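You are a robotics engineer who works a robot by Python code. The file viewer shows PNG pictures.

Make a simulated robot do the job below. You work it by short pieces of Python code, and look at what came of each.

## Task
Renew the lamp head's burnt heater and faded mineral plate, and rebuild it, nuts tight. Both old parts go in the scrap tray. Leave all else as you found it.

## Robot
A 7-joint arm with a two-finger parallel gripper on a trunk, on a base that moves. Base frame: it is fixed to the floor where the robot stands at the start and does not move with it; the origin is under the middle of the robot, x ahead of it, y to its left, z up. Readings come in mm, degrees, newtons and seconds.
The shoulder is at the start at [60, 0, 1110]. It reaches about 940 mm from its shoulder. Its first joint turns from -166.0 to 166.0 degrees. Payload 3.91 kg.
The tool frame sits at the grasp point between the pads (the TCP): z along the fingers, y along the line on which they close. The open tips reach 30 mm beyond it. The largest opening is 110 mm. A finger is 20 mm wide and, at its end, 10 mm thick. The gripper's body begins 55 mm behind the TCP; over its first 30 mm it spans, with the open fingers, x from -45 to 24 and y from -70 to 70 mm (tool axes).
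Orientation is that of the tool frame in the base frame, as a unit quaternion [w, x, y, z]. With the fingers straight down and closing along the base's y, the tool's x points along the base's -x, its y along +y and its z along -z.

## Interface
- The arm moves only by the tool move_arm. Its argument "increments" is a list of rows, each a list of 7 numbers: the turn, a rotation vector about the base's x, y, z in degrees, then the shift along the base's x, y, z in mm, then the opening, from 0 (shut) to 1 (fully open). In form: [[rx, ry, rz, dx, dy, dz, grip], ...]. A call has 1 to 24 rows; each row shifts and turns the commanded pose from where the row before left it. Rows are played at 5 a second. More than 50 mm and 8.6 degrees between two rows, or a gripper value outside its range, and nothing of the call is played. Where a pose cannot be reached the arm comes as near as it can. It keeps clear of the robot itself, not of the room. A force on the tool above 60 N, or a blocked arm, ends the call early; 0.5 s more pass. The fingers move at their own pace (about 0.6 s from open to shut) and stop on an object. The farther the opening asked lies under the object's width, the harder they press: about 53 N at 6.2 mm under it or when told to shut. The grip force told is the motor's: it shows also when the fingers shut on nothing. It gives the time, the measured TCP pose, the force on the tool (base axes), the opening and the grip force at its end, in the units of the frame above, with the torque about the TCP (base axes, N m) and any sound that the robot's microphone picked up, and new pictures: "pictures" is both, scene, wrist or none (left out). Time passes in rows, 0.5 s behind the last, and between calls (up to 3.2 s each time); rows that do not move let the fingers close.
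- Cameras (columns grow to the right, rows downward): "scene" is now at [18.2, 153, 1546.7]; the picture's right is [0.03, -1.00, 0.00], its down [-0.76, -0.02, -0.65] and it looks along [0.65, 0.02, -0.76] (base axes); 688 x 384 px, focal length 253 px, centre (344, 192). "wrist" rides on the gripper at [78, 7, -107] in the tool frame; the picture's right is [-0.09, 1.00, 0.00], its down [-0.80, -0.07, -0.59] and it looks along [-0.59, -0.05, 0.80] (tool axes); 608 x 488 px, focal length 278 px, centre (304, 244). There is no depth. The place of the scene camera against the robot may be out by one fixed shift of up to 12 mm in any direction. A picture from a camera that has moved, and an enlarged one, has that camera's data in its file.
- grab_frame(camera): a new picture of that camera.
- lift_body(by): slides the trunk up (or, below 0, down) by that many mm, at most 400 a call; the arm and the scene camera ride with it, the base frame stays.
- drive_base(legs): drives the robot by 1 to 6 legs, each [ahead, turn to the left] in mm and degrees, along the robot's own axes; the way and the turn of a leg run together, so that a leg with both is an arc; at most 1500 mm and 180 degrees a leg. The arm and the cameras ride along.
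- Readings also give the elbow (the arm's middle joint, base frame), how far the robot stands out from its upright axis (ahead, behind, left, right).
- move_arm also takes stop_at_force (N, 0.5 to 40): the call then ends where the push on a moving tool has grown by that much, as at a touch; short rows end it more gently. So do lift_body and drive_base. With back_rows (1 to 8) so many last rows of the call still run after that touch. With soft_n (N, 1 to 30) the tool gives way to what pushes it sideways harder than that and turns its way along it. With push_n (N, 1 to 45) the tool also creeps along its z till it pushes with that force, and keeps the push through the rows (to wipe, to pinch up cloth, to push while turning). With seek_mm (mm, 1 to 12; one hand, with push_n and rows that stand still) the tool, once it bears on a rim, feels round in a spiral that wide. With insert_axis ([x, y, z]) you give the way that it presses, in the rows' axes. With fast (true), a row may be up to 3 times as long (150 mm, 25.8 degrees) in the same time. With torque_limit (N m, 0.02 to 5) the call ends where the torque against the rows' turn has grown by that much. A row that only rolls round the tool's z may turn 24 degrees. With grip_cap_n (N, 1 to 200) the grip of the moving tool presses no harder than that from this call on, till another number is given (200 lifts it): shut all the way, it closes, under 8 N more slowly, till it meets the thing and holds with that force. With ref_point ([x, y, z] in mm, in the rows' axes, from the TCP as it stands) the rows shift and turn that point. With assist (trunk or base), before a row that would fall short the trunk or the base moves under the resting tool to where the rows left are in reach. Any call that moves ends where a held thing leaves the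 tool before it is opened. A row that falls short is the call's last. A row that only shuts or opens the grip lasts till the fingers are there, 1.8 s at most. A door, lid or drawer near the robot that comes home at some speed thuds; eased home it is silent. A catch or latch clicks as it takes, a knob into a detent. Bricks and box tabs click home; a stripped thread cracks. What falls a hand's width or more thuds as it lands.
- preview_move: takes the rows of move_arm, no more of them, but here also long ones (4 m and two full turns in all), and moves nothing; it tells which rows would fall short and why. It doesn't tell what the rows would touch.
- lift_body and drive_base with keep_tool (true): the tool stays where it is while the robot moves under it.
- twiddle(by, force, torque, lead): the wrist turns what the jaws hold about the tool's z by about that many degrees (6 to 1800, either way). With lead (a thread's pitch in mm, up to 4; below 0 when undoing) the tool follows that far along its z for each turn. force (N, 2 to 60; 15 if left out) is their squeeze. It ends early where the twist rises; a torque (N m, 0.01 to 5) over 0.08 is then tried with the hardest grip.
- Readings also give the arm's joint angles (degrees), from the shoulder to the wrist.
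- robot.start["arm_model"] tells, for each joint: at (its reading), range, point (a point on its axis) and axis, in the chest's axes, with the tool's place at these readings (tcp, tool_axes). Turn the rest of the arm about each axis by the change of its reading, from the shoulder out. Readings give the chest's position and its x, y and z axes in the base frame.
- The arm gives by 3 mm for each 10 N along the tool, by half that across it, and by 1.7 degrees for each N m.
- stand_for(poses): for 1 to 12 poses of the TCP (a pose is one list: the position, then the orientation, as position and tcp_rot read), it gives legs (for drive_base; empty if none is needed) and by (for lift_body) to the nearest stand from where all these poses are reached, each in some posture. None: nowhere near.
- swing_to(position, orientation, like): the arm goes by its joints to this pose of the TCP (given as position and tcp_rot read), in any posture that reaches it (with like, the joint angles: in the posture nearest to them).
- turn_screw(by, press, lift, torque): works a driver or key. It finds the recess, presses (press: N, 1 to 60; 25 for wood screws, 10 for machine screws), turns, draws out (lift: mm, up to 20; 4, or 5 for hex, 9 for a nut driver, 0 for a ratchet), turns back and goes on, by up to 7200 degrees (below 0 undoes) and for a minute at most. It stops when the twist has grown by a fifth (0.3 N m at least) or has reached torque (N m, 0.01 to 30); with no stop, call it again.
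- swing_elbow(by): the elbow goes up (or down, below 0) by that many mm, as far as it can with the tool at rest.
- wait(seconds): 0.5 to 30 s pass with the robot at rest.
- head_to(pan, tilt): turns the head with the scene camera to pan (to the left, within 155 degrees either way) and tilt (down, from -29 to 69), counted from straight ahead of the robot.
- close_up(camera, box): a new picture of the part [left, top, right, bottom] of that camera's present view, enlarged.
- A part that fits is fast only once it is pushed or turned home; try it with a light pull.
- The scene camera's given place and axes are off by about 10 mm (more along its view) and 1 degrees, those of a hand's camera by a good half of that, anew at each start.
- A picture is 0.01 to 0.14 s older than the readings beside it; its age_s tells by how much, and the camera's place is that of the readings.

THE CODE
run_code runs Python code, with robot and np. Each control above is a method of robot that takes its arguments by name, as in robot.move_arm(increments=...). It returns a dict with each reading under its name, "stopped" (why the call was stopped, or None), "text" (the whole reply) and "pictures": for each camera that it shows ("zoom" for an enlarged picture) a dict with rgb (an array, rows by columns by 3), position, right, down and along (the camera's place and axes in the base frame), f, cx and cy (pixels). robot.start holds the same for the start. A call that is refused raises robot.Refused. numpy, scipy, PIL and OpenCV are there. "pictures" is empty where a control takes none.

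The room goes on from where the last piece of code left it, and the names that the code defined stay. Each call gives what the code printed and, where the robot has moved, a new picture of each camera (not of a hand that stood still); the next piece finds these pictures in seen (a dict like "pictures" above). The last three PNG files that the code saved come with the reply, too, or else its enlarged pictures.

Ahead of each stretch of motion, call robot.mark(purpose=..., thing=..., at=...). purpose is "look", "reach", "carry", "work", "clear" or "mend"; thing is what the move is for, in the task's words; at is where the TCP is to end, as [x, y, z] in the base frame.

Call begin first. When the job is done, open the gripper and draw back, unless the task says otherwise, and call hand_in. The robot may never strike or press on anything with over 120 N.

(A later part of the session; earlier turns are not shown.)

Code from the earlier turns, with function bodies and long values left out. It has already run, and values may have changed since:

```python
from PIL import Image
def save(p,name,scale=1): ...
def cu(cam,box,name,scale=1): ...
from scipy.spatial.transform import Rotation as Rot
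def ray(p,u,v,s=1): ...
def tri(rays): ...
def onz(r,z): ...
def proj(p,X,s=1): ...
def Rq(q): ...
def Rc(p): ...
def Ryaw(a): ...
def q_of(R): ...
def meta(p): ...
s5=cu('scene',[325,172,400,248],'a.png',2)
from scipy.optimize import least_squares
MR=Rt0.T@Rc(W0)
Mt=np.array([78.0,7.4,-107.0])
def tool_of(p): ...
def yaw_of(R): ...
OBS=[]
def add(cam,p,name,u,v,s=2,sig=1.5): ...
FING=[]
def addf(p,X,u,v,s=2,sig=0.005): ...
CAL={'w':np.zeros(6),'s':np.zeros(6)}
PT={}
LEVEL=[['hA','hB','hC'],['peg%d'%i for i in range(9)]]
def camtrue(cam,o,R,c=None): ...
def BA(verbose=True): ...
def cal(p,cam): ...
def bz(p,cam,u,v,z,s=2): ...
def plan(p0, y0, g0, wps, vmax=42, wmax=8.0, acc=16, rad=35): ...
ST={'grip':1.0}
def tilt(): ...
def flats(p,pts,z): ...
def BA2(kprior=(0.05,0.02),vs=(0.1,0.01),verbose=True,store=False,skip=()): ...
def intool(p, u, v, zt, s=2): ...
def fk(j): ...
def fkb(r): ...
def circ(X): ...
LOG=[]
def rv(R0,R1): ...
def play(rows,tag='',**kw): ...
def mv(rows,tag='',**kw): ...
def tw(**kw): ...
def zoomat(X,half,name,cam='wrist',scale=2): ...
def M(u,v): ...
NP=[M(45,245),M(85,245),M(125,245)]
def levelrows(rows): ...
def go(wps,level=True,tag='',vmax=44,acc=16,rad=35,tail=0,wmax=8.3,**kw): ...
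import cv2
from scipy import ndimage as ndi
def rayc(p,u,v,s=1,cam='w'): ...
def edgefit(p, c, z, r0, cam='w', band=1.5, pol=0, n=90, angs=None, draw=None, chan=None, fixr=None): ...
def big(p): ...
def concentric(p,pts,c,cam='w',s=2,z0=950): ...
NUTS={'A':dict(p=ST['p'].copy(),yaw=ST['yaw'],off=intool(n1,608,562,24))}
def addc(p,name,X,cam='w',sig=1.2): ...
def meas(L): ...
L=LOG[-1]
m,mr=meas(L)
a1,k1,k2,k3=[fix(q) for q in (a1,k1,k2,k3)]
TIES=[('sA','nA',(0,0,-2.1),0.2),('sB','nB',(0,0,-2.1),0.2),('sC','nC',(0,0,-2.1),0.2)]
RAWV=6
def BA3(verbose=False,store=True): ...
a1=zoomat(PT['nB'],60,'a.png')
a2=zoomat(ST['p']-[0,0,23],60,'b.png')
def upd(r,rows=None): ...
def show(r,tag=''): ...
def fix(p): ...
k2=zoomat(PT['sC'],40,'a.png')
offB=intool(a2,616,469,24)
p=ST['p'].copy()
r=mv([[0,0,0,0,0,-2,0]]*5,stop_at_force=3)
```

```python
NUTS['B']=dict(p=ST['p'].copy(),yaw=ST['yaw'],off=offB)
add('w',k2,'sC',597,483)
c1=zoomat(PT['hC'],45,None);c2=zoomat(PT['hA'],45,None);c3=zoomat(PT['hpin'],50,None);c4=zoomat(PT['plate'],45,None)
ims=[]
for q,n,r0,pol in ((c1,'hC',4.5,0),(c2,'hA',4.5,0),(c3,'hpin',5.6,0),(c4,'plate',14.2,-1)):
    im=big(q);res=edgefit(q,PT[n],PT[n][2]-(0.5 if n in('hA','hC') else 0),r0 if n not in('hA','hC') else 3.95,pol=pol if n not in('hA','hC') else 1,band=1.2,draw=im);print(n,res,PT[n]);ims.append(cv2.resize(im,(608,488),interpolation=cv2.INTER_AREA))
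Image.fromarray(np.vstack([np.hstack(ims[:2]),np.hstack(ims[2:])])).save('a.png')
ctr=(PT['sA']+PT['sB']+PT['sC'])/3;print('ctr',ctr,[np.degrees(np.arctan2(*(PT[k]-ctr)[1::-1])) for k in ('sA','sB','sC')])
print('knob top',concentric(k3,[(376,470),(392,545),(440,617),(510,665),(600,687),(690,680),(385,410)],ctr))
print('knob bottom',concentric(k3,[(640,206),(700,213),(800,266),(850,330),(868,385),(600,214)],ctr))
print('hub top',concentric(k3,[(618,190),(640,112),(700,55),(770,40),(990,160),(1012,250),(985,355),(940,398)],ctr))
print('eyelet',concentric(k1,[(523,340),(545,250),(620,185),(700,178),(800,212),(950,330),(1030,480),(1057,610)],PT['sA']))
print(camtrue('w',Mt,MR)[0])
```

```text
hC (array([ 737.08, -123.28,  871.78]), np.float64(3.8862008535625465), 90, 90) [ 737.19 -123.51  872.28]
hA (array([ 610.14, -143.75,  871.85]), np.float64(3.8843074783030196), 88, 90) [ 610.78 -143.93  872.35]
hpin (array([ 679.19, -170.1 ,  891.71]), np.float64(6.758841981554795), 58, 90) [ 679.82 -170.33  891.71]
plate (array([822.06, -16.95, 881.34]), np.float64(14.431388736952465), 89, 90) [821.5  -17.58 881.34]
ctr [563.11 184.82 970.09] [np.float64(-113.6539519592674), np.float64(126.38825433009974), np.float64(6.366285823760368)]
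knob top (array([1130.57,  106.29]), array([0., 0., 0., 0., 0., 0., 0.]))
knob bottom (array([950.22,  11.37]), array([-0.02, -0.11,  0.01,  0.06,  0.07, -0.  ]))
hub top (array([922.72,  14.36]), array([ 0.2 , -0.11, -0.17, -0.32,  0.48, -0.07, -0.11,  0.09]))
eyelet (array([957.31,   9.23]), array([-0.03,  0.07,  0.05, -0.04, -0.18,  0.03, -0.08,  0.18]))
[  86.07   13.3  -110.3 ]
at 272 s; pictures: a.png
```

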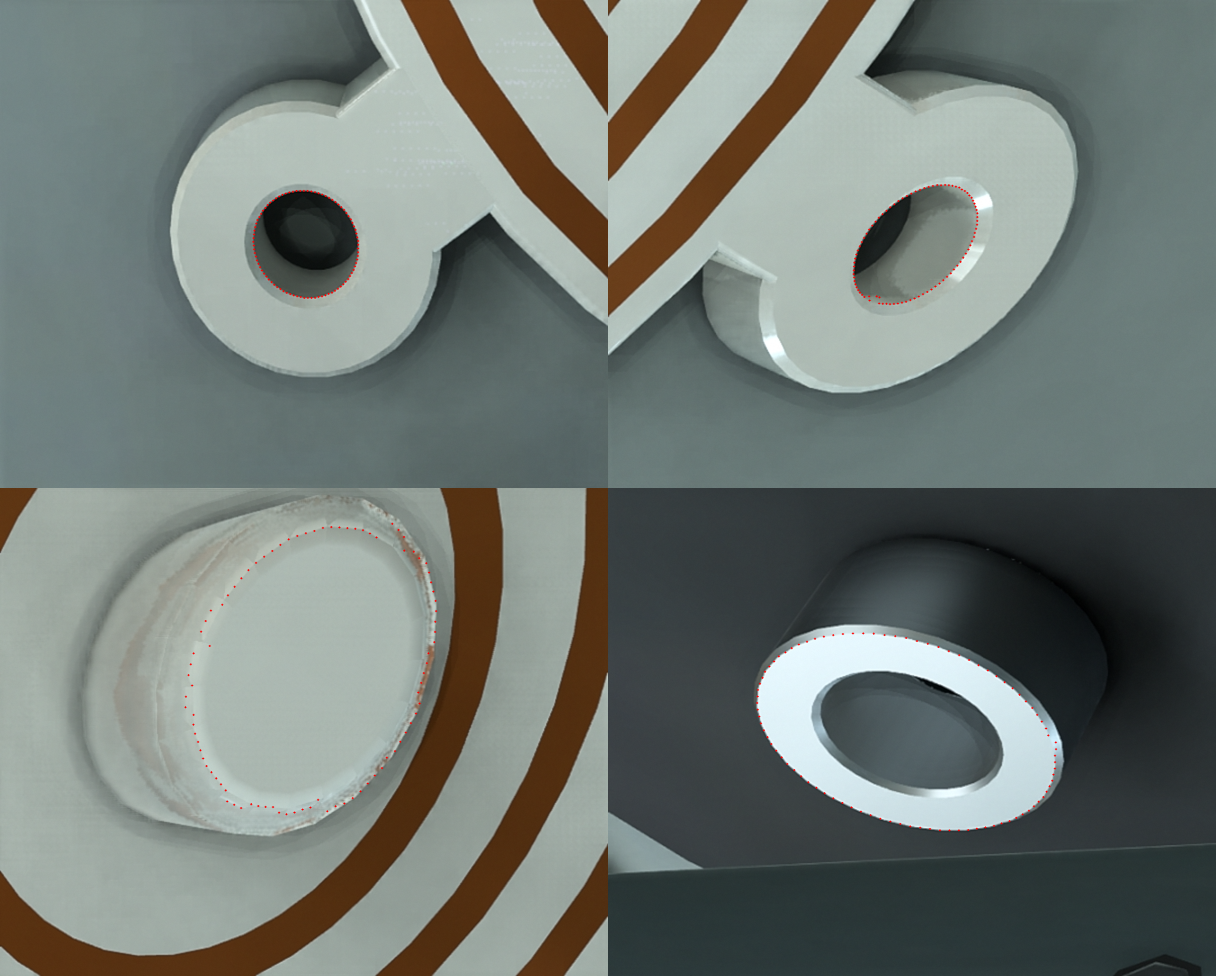

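```python
for q,n,r0,pol in ((c1,'hC',3.9,1),(c2,'hA',3.9,1)):
    X=edgefit(q,PT[n],PT[n][2]-0.6,r0,pol=pol,band=1.2)[0];addc(q,n,X+[0,0,0.6])
addc(c4,'plate',edgefit(c4,PT['plate'],PT['plate'][2],14.3,pol=-1,band=1.2)[0])
for z in (968,971,974): print(z,circ([bz(k3,'w',u,v,z) for u,v in [(376,470),(392,545),(440,617),(510,665),(600,687),(690,680),(385,410)]]))
VV=BA3()
ctr=(PT['sA']+PT['sB']+PT['sC'])/3
robot.mark(purpose='clear',thing='nut (near left)',at=[725,-78,925])
p=ST['p'].copy();y=ST['yaw']
r=mv([[0,0,0,0,0,0.2,38],[0,0,0,0,0,0,38]])
robot.mark(purpose='reach',thing='guard',at=[ctr[0],ctr[1],989])
r=go([([p[0],p[1],965],y,38),([650,50,1045],82,38),([ctr[0],ctr[1],1045],66.4,38),([ctr[0],ctr[1],1015],66.4,38)],rad=40)
def studpics(names=('sA','sB','sC'),half=35,dz=0):
    Q={n:zoomat(PT[n]+[0,0,dz],half,None) for n in names};return Q
def sheet(ims,name='a.png'):
    ims=[cv2.resize(i,(608,488),interpolation=cv2.INTER_AREA) if i.shape[0]!=488 else i for i in ims]
    while len(ims)%2: ims.append(np.zeros_like(ims[0]))
    Image.fromarray(np.vstack([np.hstack(ims[i:i+2]) for i in range(0,len(ims),2)])).save(name)
def fitstuds(Q,extra=()):
    ims=[];out={}
    for n,q in Q.items():
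        im=big(q)
        try:
            res=edgefit(q,PT[n],PT[n][2],2.0,band=0.9,n=48,draw=im,fixr=2.0);out[n]=res[0];print(n,res[0]-PT[n],res[2:])
        except Exception as e: print(n,e)
        ims.append(im)
    sheet(ims+list(extra));return out
Q=studpics();k3=zoomat(np.r_[ctr[:2],970],50,None);fitstuds(Q,[big(k3)])
```

```text
968 (array([566.61, 185.02]), np.float64(11.782780588453306))
971 (array([564.59, 185.02]), np.float64(11.565349370954456))
974 (array([562.56, 185.03]), np.float64(11.347918153454923))
cost 29.4 rms 0.53 w [ 5.21 -4.98 -7.76 -0.15  0.26 -0.61] [0.26 0.34 0.55 0.07 0.06 0.06] s [-0.94  9.59 20.23  0.77 -0.67 -0.28]
 bad [('hC', 2, 1.4), ('hB', 4, 1.0), ('hpin', 0, 1.0), ('hpin', 7, 1.0), ('peg2', 1, 0.9)] fing [-0.01 -0.03 -0.85 -0.06  0.29  0.44 -0.79  0.27  0.32 -0.11 -1.08  0.03  0.37  0.66  0.4  -0.11 -1.13 -0.11  0.44  0.46]
  view w [ 560.92  310.32 1112.14] [ 0.1  -0.12  0.15 -0.02 -0.01  0.  ]
  view w [ 729.11 -156.7  1011.94] [ 0.05  0.05 -0.43 -0.02  0.    0.03]
  {'cardBR': [721.52, 103.97, 860.59], 'hA': [610.63, -143.9, 872.63], 'hB': [691.58, -243.13, 872.62], 'hC': [737.02, -123.48, 872.57], 'hpin': [679.68, -170.3, 891.95], 'nA': [533.51, 117.07, 972.25], 'nB': [519.27, 244.29, 972.24], 'nC': [636.44, 192.99, 972.22], 'peg0': [496.95, -21.65, 874.16], 'peg3': [516.27, -154.99, 874.19], 'plate': [821.55, -17.56, 881.44], 'sA': [533.41, 117.23, 970.09], 'sB': [519.24, 244.29, 970.11], 'sC': [636.47, 193.05, 970.12]}
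 p [725.14 -78.33 904.64] act [ 0.15  0.04 -0.26] yaw 98.03 tilt [-0.01 -0.06] actrot [ 0.03 -0.05  0.05] | F [0.6, -0.4, 0.6] T [0.03, 0.01, 0.01] w 37.5 gf 0.0 t 272.5
     dev [ 0.42  0.11 -1.01] j [36.2, 52.0, 30.4, 89.1, -32.4, 48.0, -84.4] elb [447.6, -127.1, 1317.8] 53.0 stop: None
 p [ 563.09  184.83 1014.92] act [ 0.32 -0.15 -0.38] yaw 66.39 tilt [ 0.01 -0.  ] actrot [-0.2   0.06 -0.15] | F [0.5, -0.7, 0.1] T [-0.01, -0.03, 0.0] w 37.5 gf 0.1 t 275.5
     dev [ 0.42 -0.19 -0.53] j [10.6, 24.6, 32.2, 115.8, -18.6, 44.8, -26.6] elb [347.1, 22.5, 1442.4] 53.0 stop: None
sA [ 0.07 -0.01  0.  ] (34, 48)
sB [-0.35  0.48  0.  ] (46, 48)
sC [0.25 0.55 0.  ] (40, 48)
at 275 s; pictures: scene, wrist, a.png
```

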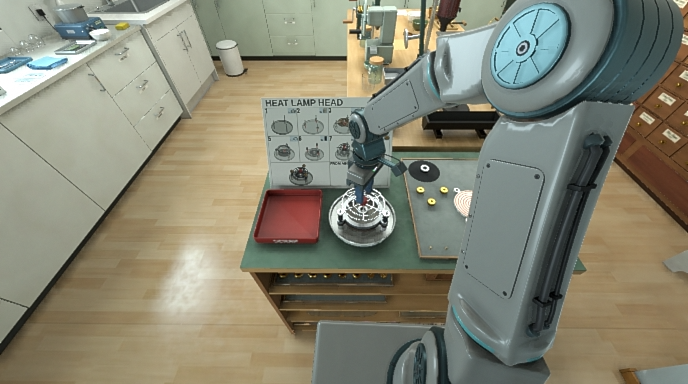

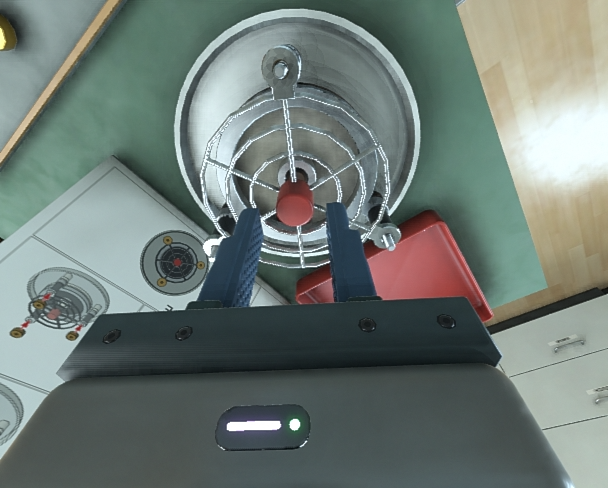

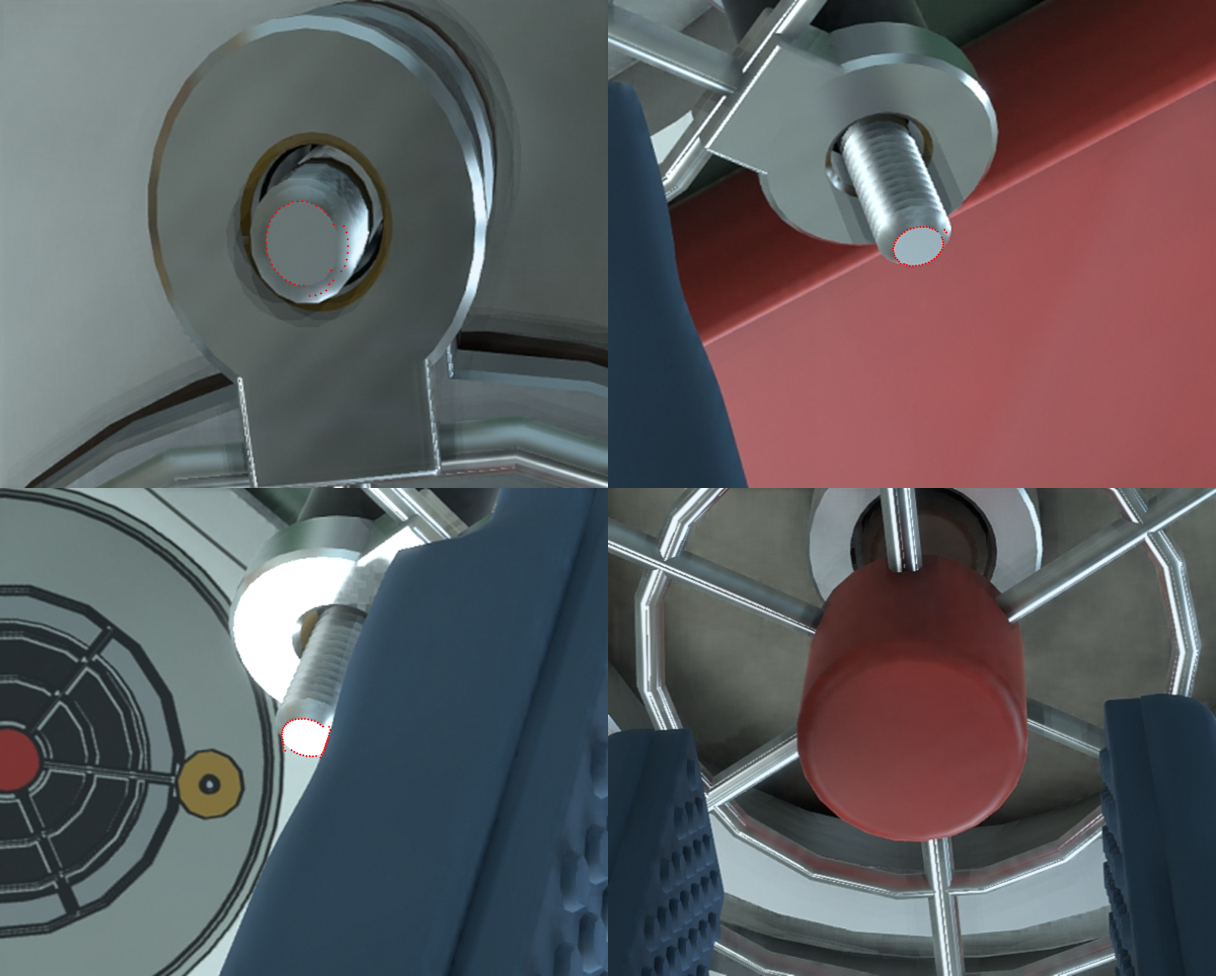

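```python
o=fitstuds(Q)
for n in ('sA','sB','sC'): addc(Q[n],n,o[n],sig=2 if n!='sC' else 4)
r=go([([ctr[0],ctr[1],989],66.4,34)],vmax=16,acc=8)
r=mv([[0,0,0,0,0,0,0]],grip_cap_n=40)
def eyefit(z,r0=3.9,c=None,names='ABC',half=35,pol=1,band=1.0,save_=True):
    ims=[];out={}
    for n in names:
        X=np.r_[(PT['s'+n] if c is None else c[n])[:2],z]
        q=zoomat(X,half,None);im=big(q)
        try:
            res=edgefit(q,X,z,r0,band=band,n=60,draw=im,pol=pol);out[n]=res[0];print(n,res[0]-X,res[1:])
        except Exception as e: print(n,e)
        ims.append(im)
    if save_: sheet(ims)
    return out
Q=studpics();o=fitstuds(Q)
G0=dict(p=ST['pa'].copy(),R=ST['Ra'].copy(),Q=Q,studs=o)
robot.mark(purpose='carry',thing='guard',at=[623,-315,902])
r=go([([ctr[0],ctr[1],1016],66.4,0)],vmax=8,acc=4,stop_at_force=10)
```

```text
sA [ 0.07 -0.01  0.  ] (34, 48)
sB [-0.35  0.48  0.  ] (46, 48)
sC [0.25 0.55 0.  ] (40, 48)
 p [563.11 185.02 989.15] act [0.08 0.2  0.14] yaw 66.37 tilt [ 0.06 -0.03] actrot [-0.12  0.06 -0.07] | F [0.4, -0.5, -0.8] T [0.02, 0.01, 0.01] w 34.7 gf 0.0 t 276.7
     dev [0.21 0.55 0.42] j [10.4, 27.6, 32.2, 116.9, -22.0, 41.6, -23.6] elb [363.5, 21.0, 1434.4] 53.0 stop: None
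 p [563.15 185.13 989.09] act [ 0.06  0.16 -0.07] yaw 66.35 tilt [ 0.11 -0.06] actrot [-0.11  0.06 -0.04] | F [-0.09, 0.09, 0.1] T [0.01, 0.02, -0.01] w 22.5 gf 36.6 t 277.6
     dev [ 0.15  0.41 -0.2 ] j [10.3, 27.7, 32.1, 116.9, -22.1, 41.6, -23.6] elb [365.3, 24.3, 1432.7] 53.0 stop: None
sA [ 0.53 -0.11  0.  ] (28, 48)
sB [-0.3  -0.24  0.  ] (27, 44)
sC [0.23 0.39 0.  ] (17, 42)
 p [ 563.09  184.68 1015.93] act [ 0.08 -0.27 -0.11] yaw 66.38 tilt [-0.04  0.04] actrot [ 0.11 -0.11 -0.05] | F [0.1, -0.3, -0.7] T [0.02, 0.0, -0.01] w 22.5 gf 36.6 t 279.6
     dev [ 0.2  -0.69 -0.28] j [12.3, 24.6, 34.0, 116.2, -19.2, 44.4, -26.1] elb [346.0, 15.6, 1443.4] 53.0 stop: None
at 280 s; pictures: scene, wrist, a.png
```

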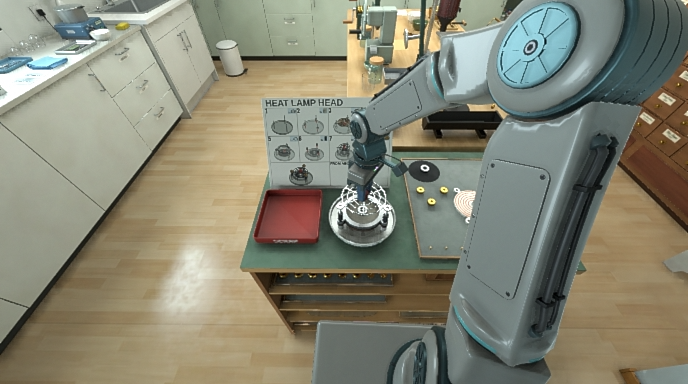

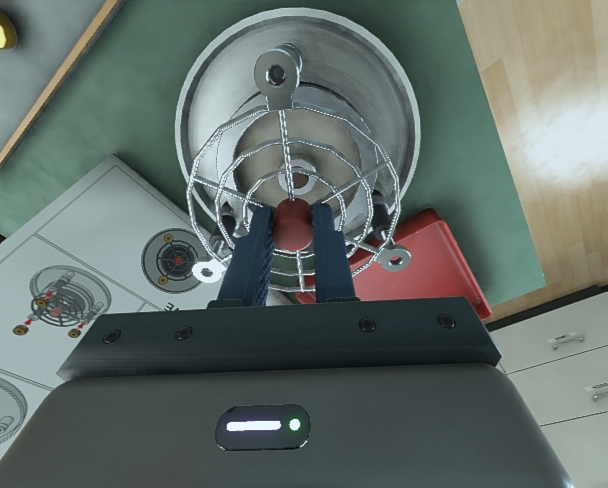

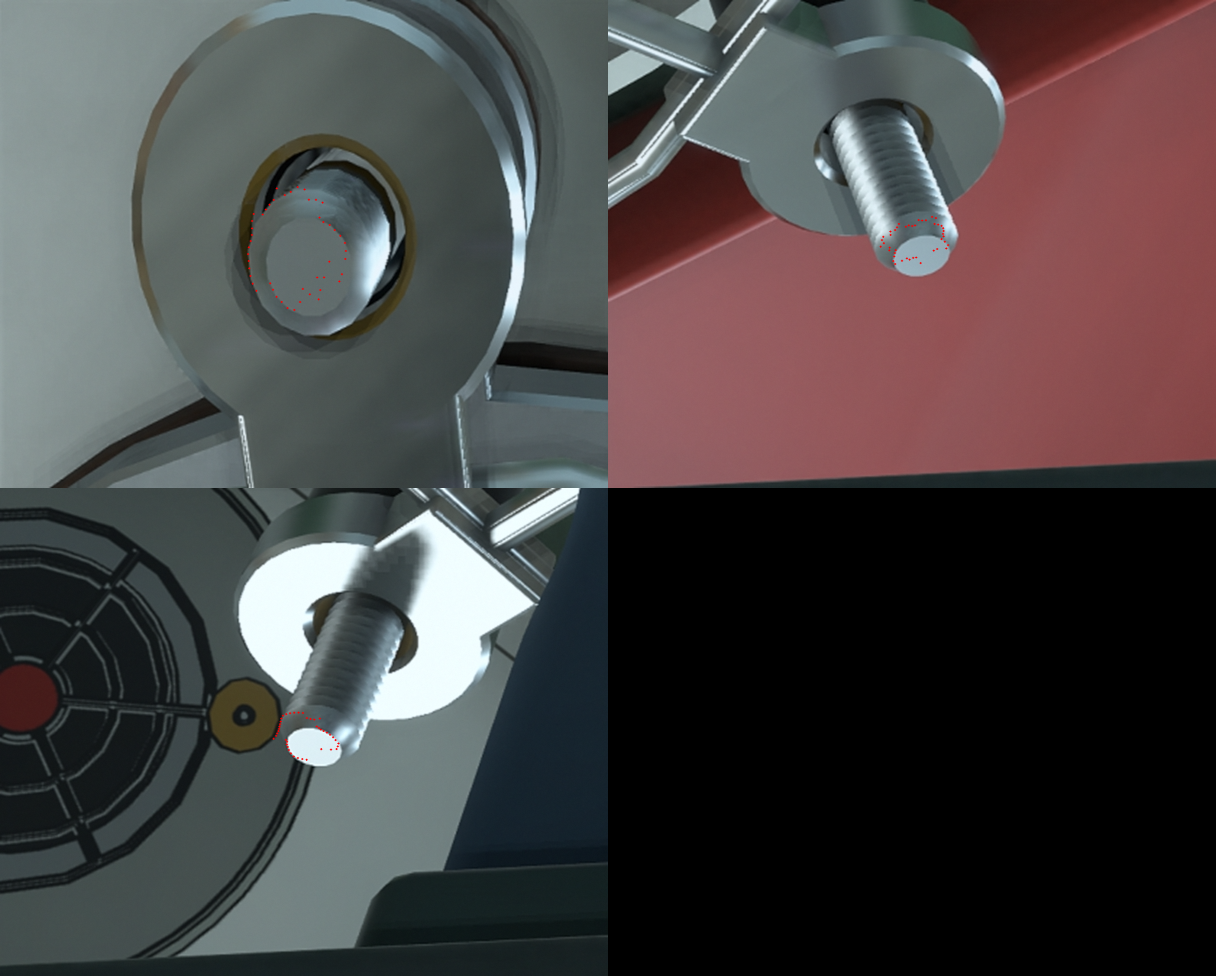

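```python
def csearch(p,c,z,r,cam='w',span=2.5,step=0.1,pol=0,angs=None,d=0.22):
    q=cal(p,cam);g=ndi.gaussian_filter(p['rgb'].astype(float).mean(2),0.8)
    a=np.linspace(0,2*np.pi,48,endpoint=False) if angs is None else np.radians(angs)
    gx,gy=np.meshgrid(np.arange(-span,span+1e-6,step),np.arange(-span,span+1e-6,step));Cc=np.c_[gx.ravel()+c[0],gy.ravel()+c[1]]
    def samp(rr):
        X=np.concatenate([Cc[:,None,:]+rr*np.c_[np.cos(a),np.sin(a)][None],np.full((len(Cc),len(a),1),z)],2)-q['position']
        zz=X@q['along'];return ndi.map_coordinates(g,[q['cy']+q['f']*(X@q['down'])/zz-0.5,q['cx']+q['f']*(X@q['right'])/zz-0.5],order=1,mode='nearest')
    df=samp(r+d)-samp(r-d);df=np.abs(df) if pol==0 else np.maximum(df*pol,0)
    sc=np.log1p(df/3).mean(1)
    if r<2.3: sc-=np.log1p(np.abs(samp(r-0.35)-samp(r*0.4))/3).mean(1)
    i=np.argmax(sc);return np.r_[Cc[i],z],sc[i]
def drawc(im,p,X,r,col=(255,0,0),cam='w',n=48):
    q=cal(p,cam)
    for a in np.linspace(0,2*np.pi,n,endpoint=False):
        cv2.circle(im,tuple(int(round(t*16)) for t in proj(q,np.array(X)+[r*np.cos(a),r*np.sin(a),0],2)-0.5),28,col,-1,cv2.LINE_AA,4)
def fitstuds(Q,extra=(),name='a.png'):
    ims=[];out={}
    for n,q in Q.items():
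        im=big(q);X,sc=csearch(q,PT[n],PT[n][2],1.95);X,sc=csearch(q,X,PT[n][2],1.95,span=0.15,step=0.03,d=0.12)
        drawc(im,q,X,1.95,n=24);out[n]=X;print(n,X-PT[n],'%.2f'%sc);ims.append(im)
    sheet(ims+list(extra),name);return out
G0['studs']=fitstuds(G0['Q'])
def totool(X): return ST['Ra'].T@(np.array(X)-ST['pa'])
def tobase(x): return ST['pa']+ST['Ra']@np.array(x)
def eyes(cs,r=4.5,half=30,pol=0,span=2.0,name='b.png',extra=()):
    ims=[];out={}
    for n,X in cs.items():
        q=zoomat(X,half,None);im=big(q)
        Y,sc=csearch(q,X,X[2],r,pol=pol,span=span);Y,sc=csearch(q,Y,X[2],r,pol=pol,span=0.15,step=0.03,d=0.12)
        drawc(im,q,Y,r);out[n]=Y;print(n,Y,'tool',totool(Y),'%.2f'%sc);ims.append(im)
    sheet(ims+list(extra),name);return out
dz=ST['pa'][2]-G0['p'][2]
E=eyes({n:np.r_[PT['s'+n][:2],957.2+dz] for n in 'ABC'})
G0['eyes']={n:totool(E[n]) for n in E}
print([np.linalg.norm(E[a]-E[b]) for a,b in ('AB','BC','AC')])
GP=np.array([626,-311])
r=go([([ctr[0],ctr[1],1035],66.4,0),([600,-100,1015],66.4,0),([*GP,960],66.4,0),([*GP,909],66.4,0)],rad=40)
r=mv([[0,0,0,0,0,-2,0]]*5,stop_at_force=3)
```

```text
sA [0.29 0.95 0.  ] 1.53
sB [-0.23  1.47  0.  ] 2.49
sC [0.37 1.6  0.  ] 3.40
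A [533.95 117.44 984.  ] tool [73.18 -0.08 31.56] 1.99
B [519.25 245.56 984.  ] tool [-38.26  64.81  31.86] 1.83
C [637.67 194.42 984.  ] tool [-38.97 -64.17  32.04] 3.53
[np.float64(128.9580535566098), np.float64(128.9869996660371), np.float64(129.1634019114137)]
 p [ 626.03 -310.95  909.05] act [0.23 0.42 0.39] yaw 66.40 tilt [-0.    0.01] actrot [ 0.08 -0.11 -0.07] | F [0.2, 1.0, -1.1] T [0.01, -0.02, 0.04] w 22.5 gf 36.8 t 283.3
     dev [0.29 0.54 0.51] j [56.4, 48.8, 21.7, 90.3, -22.8, 45.3, -84.5] elb [370.8, -211.5, 1335.8] 53.0 stop: None
 p [ 626.33 -311.1   902.01] act [ 0.37 -0.19  0.  ] yaw 66.38 tilt [-0.    0.03] actrot [ 0.   -0.06 -0.03] | F [0.0, -0.1, -0.6] T [-0.03, -0.04, -0.03] w 22.5 gf 36.2 t 284.9
     dev [ 1.   -0.5   2.97] j [56.2, 49.5, 21.3, 90.2, -23.1, 44.6, -84.4] elb [370.3, -212.7, 1331.5] 53.0 stop: stopped in row 5: the force on the tool changed by as much as was asked; the commanded pose now lies on the row's line, as far along as the tool got
at 285 s; pictures: scene, wrist, a.png, b.png
```

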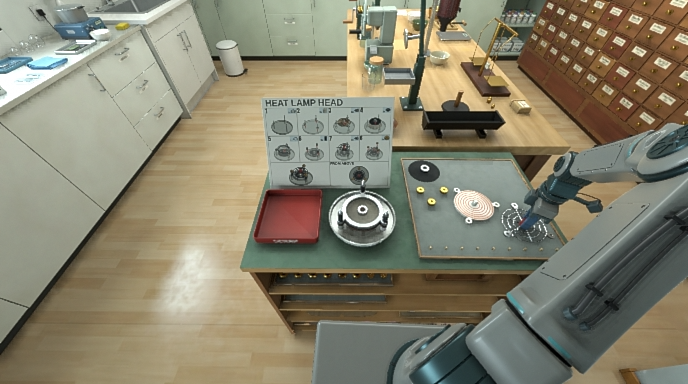

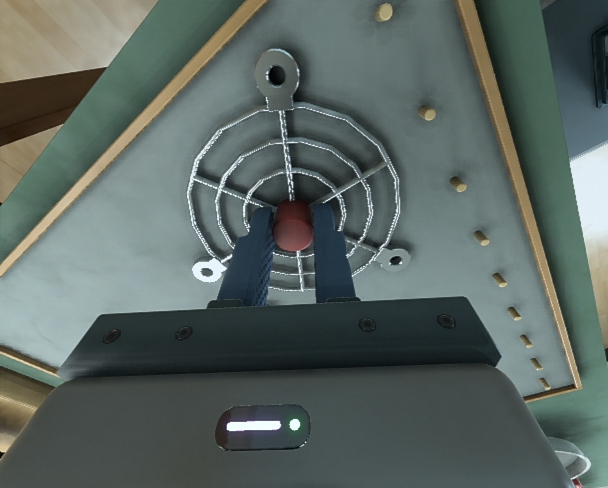

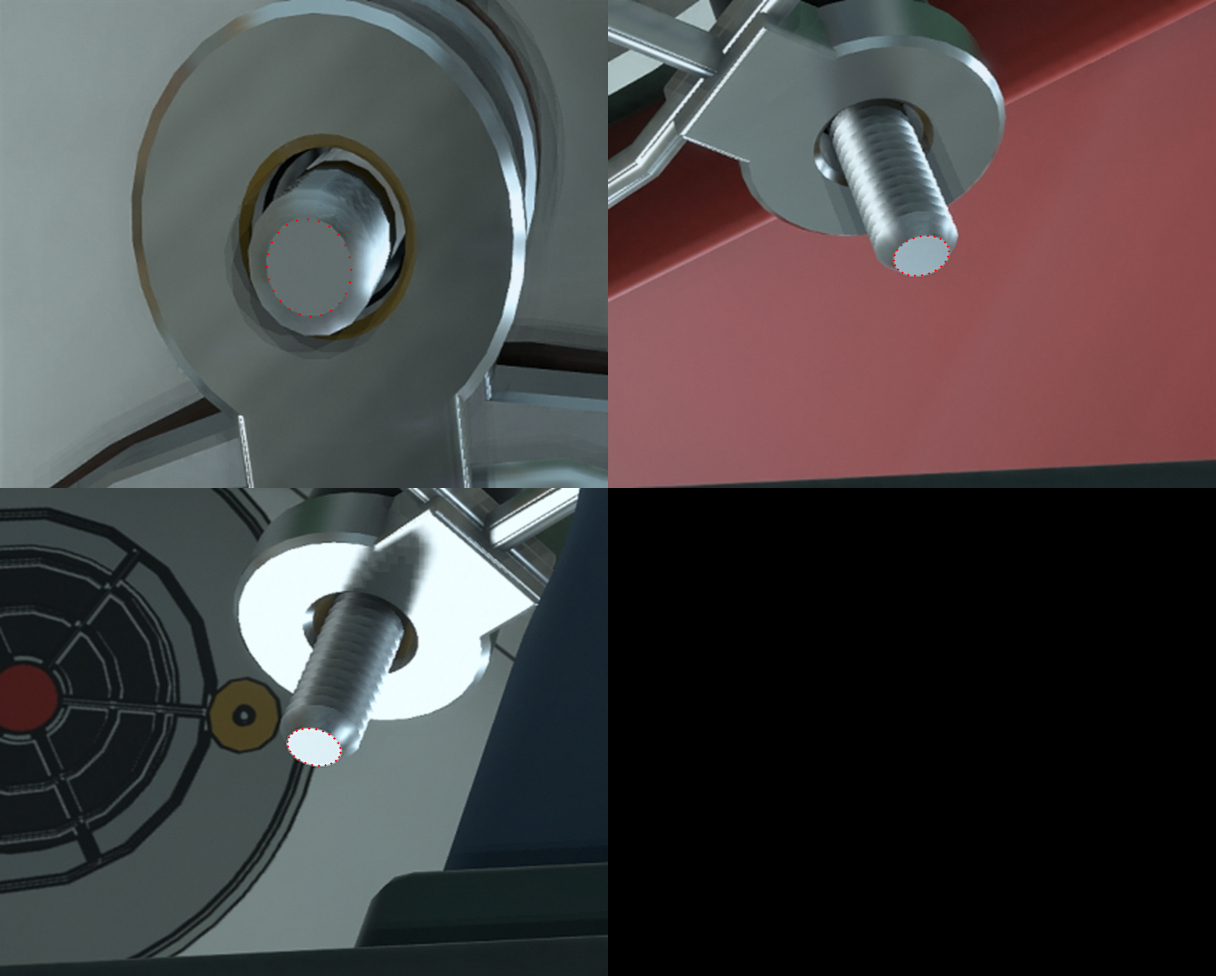

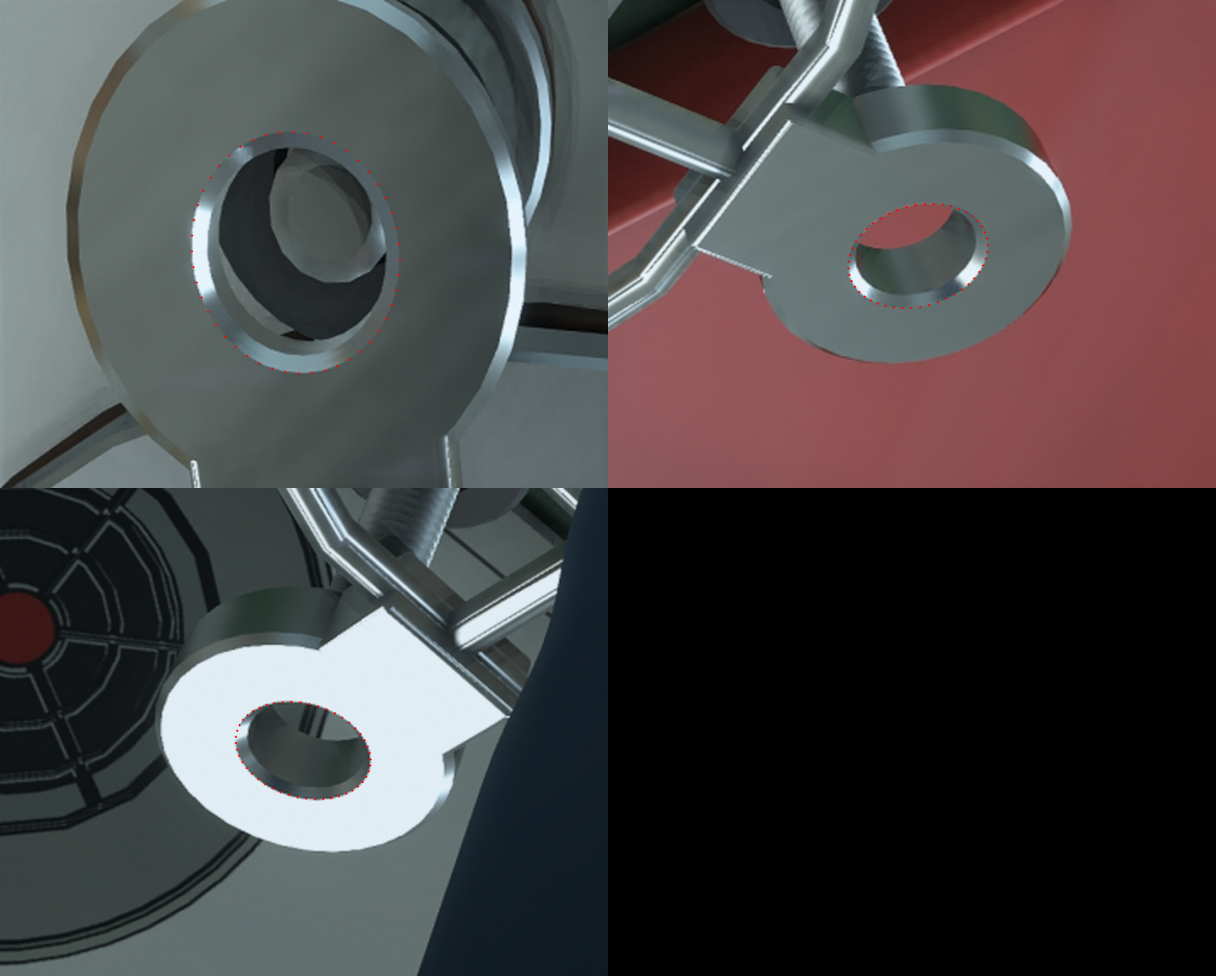

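```python
GPK=dict(p=ST['p'].copy(),yaw=ST['yaw'])
robot.mark(purpose='clear',thing='guard',at=[626,-311,930])
p=ST['p'].copy();y=ST['yaw']
r=mv([[0,0,0,0,0,0,34],[0,0,0,0,0,0,34]])
robot.mark(purpose='reach',thing='sleeve (near right)',at=[*PT['sA'][:2],967])
r=go([([p[0],p[1],965],y,34),([545,40,1035],66.4,32),([*PT['sA'][:2],1035],66.4,30),([*PT['sA'][:2],1005],66.4,30)],rad=40)
q=zoomat(np.r_[PT['sA'][:2],950],55,'b.png')
Q=studpics(('sA',));o=fitstuds(Q)
```

```text
p [ 626.43 -311.27  901.77] act [ 0.16 -0.24 -0.12] yaw 66.37 tilt [-0.01  0.04] actrot [ 0.02 -0.03 -0.04] | F [-0.06, 0.06, 0.01] T [0.02, -0.03, 0.0] w 34.4 gf 0.0 t 285.7
     dev [ 0.4  -0.62 -0.47] j [56.3, 49.6, 21.3, 90.2, -23.1, 44.6, -84.4] elb [370.3, -212.7, 1331.5] 53.0 stop: None
 p [ 533.29  117.3  1004.88] act [-1.    0.64 -0.6 ] yaw 66.39 tilt [-0.01 -0.  ] actrot [ 0.26  0.04 -0.16] | F [-0.8, 1.1, 0.5] T [0.01, 0.0, 0.0] w 31.1 gf 0.0 t 289.2
     dev [-1.28  0.82 -0.83] j [21.7, 19.7, 34.5, 126.1, -17.3, 38.7, -34.3] elb [319.2, -8.1, 1459.8] 53.0 stop: None
sA [-0.77  0.53  0.  ] 2.65
at 289 s; pictures: scene, wrist, b.png, a.png
```

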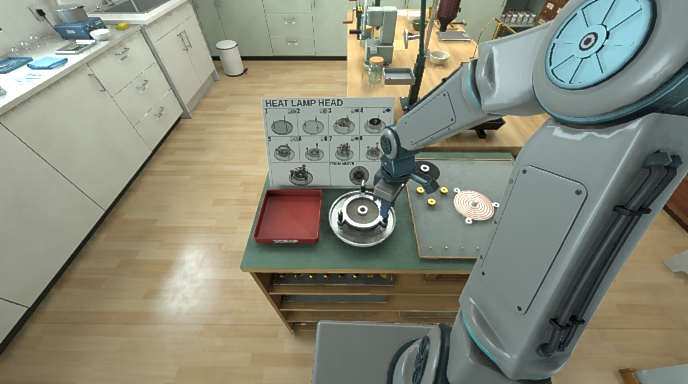

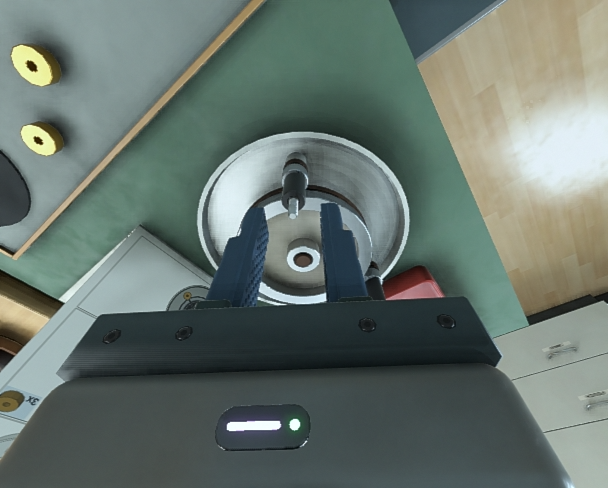

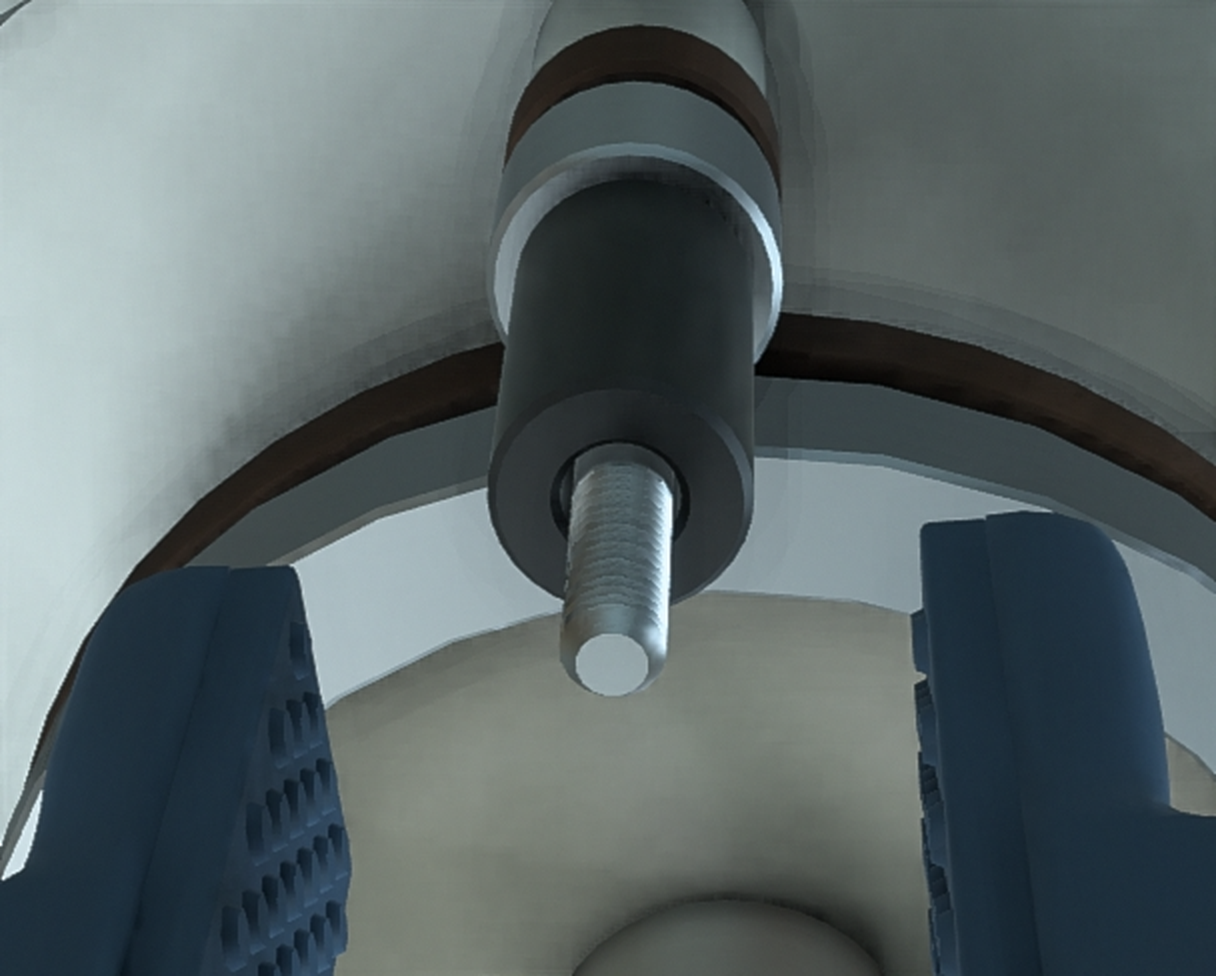

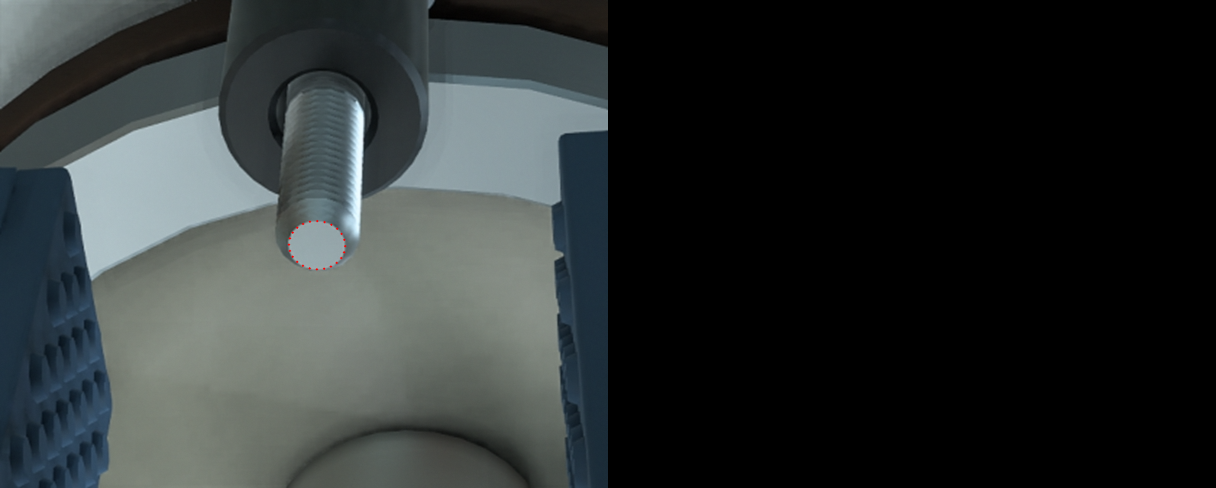

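```python
g=robot.grab_frame(camera='wrist')['pictures']['wrist'];print(meta(g));print(meta(ST['W']))
sN=robot.close_up(camera='scene',box=[325,172,400,248])['pictures']['zoom'];print(meta(sN));print(meta(s5))
def shift(A,B,box):
    x0,y0,x1,y1=box;a=A['rgb'].astype(np.float32).mean(2);b=B['rgb'].astype(np.float32).mean(2)
    m=8;t=a[y0:y1,x0:x1];res=cv2.matchTemplate(b[y0-m:y1+m,x0-m:x1+m],t,cv2.TM_CCOEFF_NORMED)
    res=cv2.resize(res,None,fx=10,fy=10,interpolation=cv2.INTER_CUBIC);i=np.unravel_index(res.argmax(),res.shape)
    return round((i[1]-4.5)/10-m,1),round((i[0]-4.5)/10-m,1),round(float(res.max()),2)
for n,b in {'tray corner':(80,310,135,368),'tray back':(100,75,155,125),'dish front-left':(200,290,280,360),'dish front-right':(400,310,470,370),'dish left':(165,170,200,260),'mat rim':(590,300,650,370)}.items(): print(n,shift(s5,sN,b))
save(sN,'a.png',2)
cS=o['sA']
print('sleeve top',concentric(q,[(488,490),(510,556),(545,590),(700,590),(745,540),(754,490)],cS))
print('sleeve bottom',concentric(q,[(520,250),(560,200),(630,180),(700,198),(745,250)],cS,z0=915))
print('ring lug top',concentric(q,[(497,270),(520,210),(570,168),(635,155),(700,172),(755,222),(772,280)],cS,z0=915))
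print('ring lug bottom',concentric(q,[(510,150),(560,100),(635,82),(710,100),(770,160)],cS,z0=905))
print('heater lug bottom',concentric(q,[(520,100),(570,42),(640,25),(710,42),(765,100)],cS,z0=900))
```

```text
{'position': [495.2, 49.9, 1111.1], 'right': [-0.8763, 0.4817, 0.0046], 'down': [0.3883, 0.7008, 0.5984], 'along': [0.285, 0.5262, -0.8012], 'f': 278.3, 'cx': 304.0, 'cy': 244.0, 'age_s': 0.1}
{'position': [495.2, 49.9, 1111.1], 'right': [-0.8763, 0.4817, 0.0046], 'down': [0.3883, 0.7008, 0.5984], 'along': [0.285, 0.5262, -0.8012], 'f': 278.3, 'cx': 304.0, 'cy': 244.0, 'age_s': 0.1}
{'position': [99.0, 159.9, 1549.4], 'right': [0.1526, -0.9883, -0.0001], 'down': [-0.7543, -0.1165, -0.6461], 'along': [0.6385, 0.0987, -0.7633], 'f': 1276.6, 'cx': 250.5, 'cy': 101.1, 'age_s': 0.089}
{'position': [99.7, 160.1, 1546.6], 'right': [0.1523, -0.9883, 0.0], 'down': [-0.7547, -0.1163, -0.6457], 'along': [0.6382, 0.0983, -0.7636], 'f': 1276.6, 'cx': 250.5, 'cy': 101.1, 'age_s': 0.099}
tray corner (np.float64(0.6), np.float64(2.7), 0.99)
tray back (np.float64(0.3), np.float64(2.8), 0.96)
dish front-left (np.float64(-0.3), np.float64(2.7), 0.99)
dish front-right (np.float64(-0.5), np.float64(2.8), 0.99)
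dish left (np.float64(-0.0), np.float64(2.9), 1.0)
mat rim (np.float64(-0.0), np.float64(6.6), 1.0)
sleeve top (array([950.95,   7.89]), array([ 0.13,  0.06,  0.08, -0.12, -0.07, -0.07]))
sleeve bottom (array([922.76,   8.17]), array([ 0.07,  0.11, -0.04, -0.  , -0.14]))
ring lug top (array([921.37,   9.27]), array([ 0.08,  0.05,  0.07, -0.01, -0.06, -0.03, -0.1 ]))
ring lug bottom (array([911.17,  10.34]), array([ 0.04,  0.11, -0.04, -0.03, -0.08]))
heater lug bottom (array([898.81,   9.84]), array([-0.01,  0.11, -0.07, -0.  , -0.03]))
at 289 s; pictures: a.png
```

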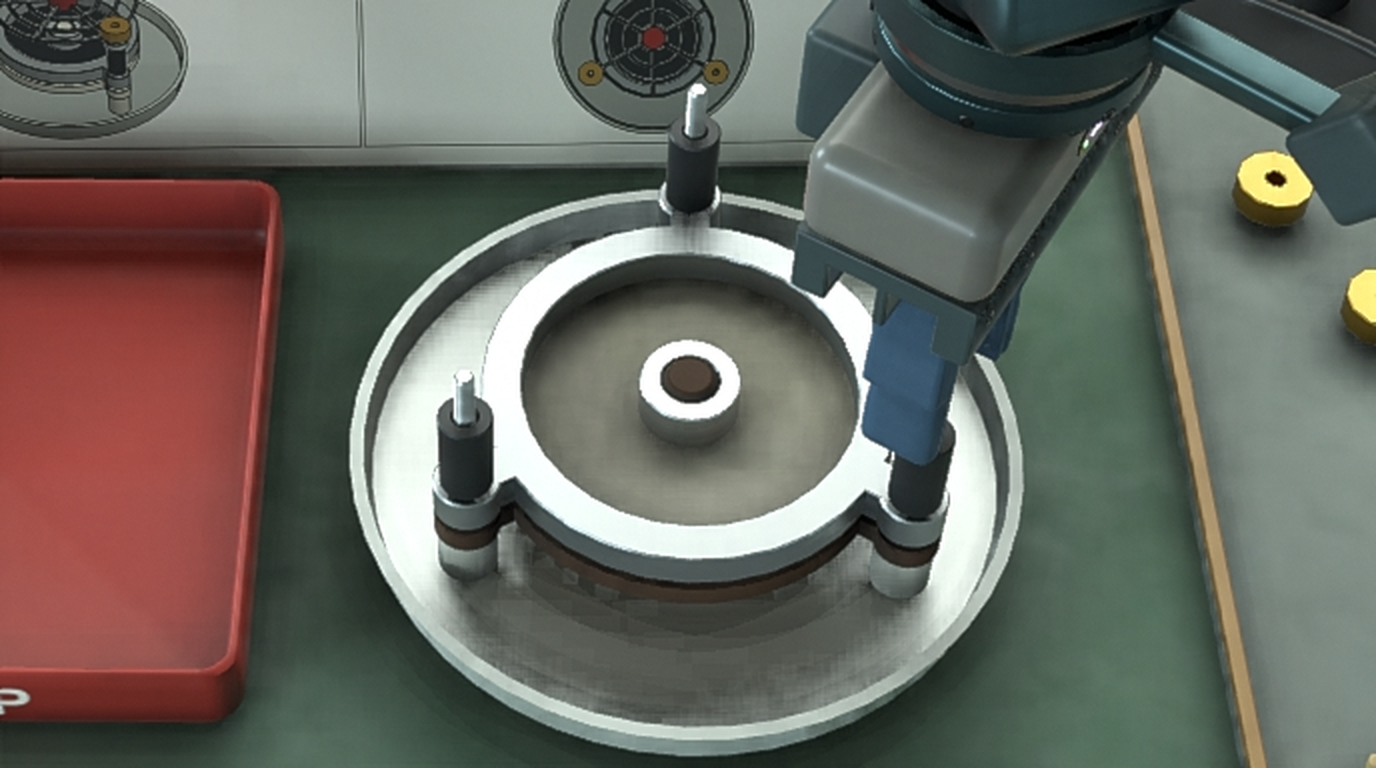

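```python
def sleeve_inhand(name='b.png'):
    X=tobase([0,0,15.6]);q=zoomat(X,45,None);im=big(q)
    Y,sc=csearch(q,X,X[2],7.95,span=2.0,angs=np.linspace(0,360,48)[:-1]);drawc(im,q,Y,7.95);print('sleeve in tool',totool(Y),sc);return totool(Y),im
c=PT['sA'][:2]
r=go([([*c,966],66.4,28)],vmax=20,acc=10)
r=mv([[0,0,0,0,0,0,0]],grip_cap_n=25)
q=zoomat(np.r_[c,955],50,'a.png')
robot.mark(purpose='carry',thing='sleeve (near right)',at=[*PT['peg2'][:2],909.5])
r=go([([*c,1026],66.4,0)],vmax=22,acc=9)
pg=PT['peg2']
r=go([([*(c+(pg[:2]-c)*0.08),1034],66.4,0),([*pg[:2],990],66.4,0),([*pg[:2],938],66.4,0)],rad=35)
q=zoomat((tobase([0,0,15])+pg)/2,60,'b.png')
print(proj(cal(q,'w'),pg,2),proj(cal(q,'w'),tobase([0,0,15]),2))
```

```text
p [533.47 117.26 965.71] act [ 0.09  0.05 -0.28] yaw 66.40 tilt [-0.09  0.  ] actrot [ 0.2 -0.  -0. ] | F [0.4, 0.3, 0.1] T [0.01, 0.01, 0.0] w 28.9 gf 0.0 t 290.3
     dev [ 0.23  0.12 -0.81] j [18.2, 24.6, 30.7, 127.4, -22.3, 33.0, -30.2] elb [344.3, -2.2, 1447.7] 53.0 stop: None
 p [533.52 117.26 965.52] act [ 0.08 -0.01 -0.24] yaw 66.40 tilt [-0.15  0.01] actrot [ 0.13 -0.01 -0.01] | F [0.02, 0.13, 0.08] T [0.01, -0.01, 0.01] w 14.1 gf 21.0 t 291.6
     dev [ 0.19 -0.01 -0.64] j [18.1, 24.6, 30.6, 127.4, -22.4, 33.0, -30.1] elb [344.3, -2.2, 1447.7] 53.0 stop: None
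 p [ 533.2   117.46 1026.36] act [-0.36  0.4   0.53] yaw 66.40 tilt [0.05 0.04] actrot [-0.12 -0.09  0.01] | F [-0.5, 0.3, -0.4] T [0.02, -0.01, 0.0] w 14.0 gf 25.5 t 293.0
     dev [-0.9   0.98  1.36] j [22.6, 16.9, 35.5, 124.9, -14.9, 42.1, -36.5] elb [301.4, -4.4, 1467.6] 53.0 stop: None
 p [ 509.75 -110.43  938.12] act [-0.96  0.19  0.98] yaw 66.40 tilt [0.01 0.01] actrot [-0.17 -0.17  0.03] | F [-1.0, 0.1, -0.5] T [-0.02, 0.03, -0.02] w 14.0 gf 25.7 t 295.3
     dev [-1.23  0.24  1.27] j [46.7, 25.4, 23.2, 131.2, -22.4, 26.8, -64.8] elb [319.1, -101.4, 1440.3] 53.0 stop: None
[614.89 306.3 ] [599.81 717.83]
at 295 s; pictures: scene, wrist, a.png, b.png
```

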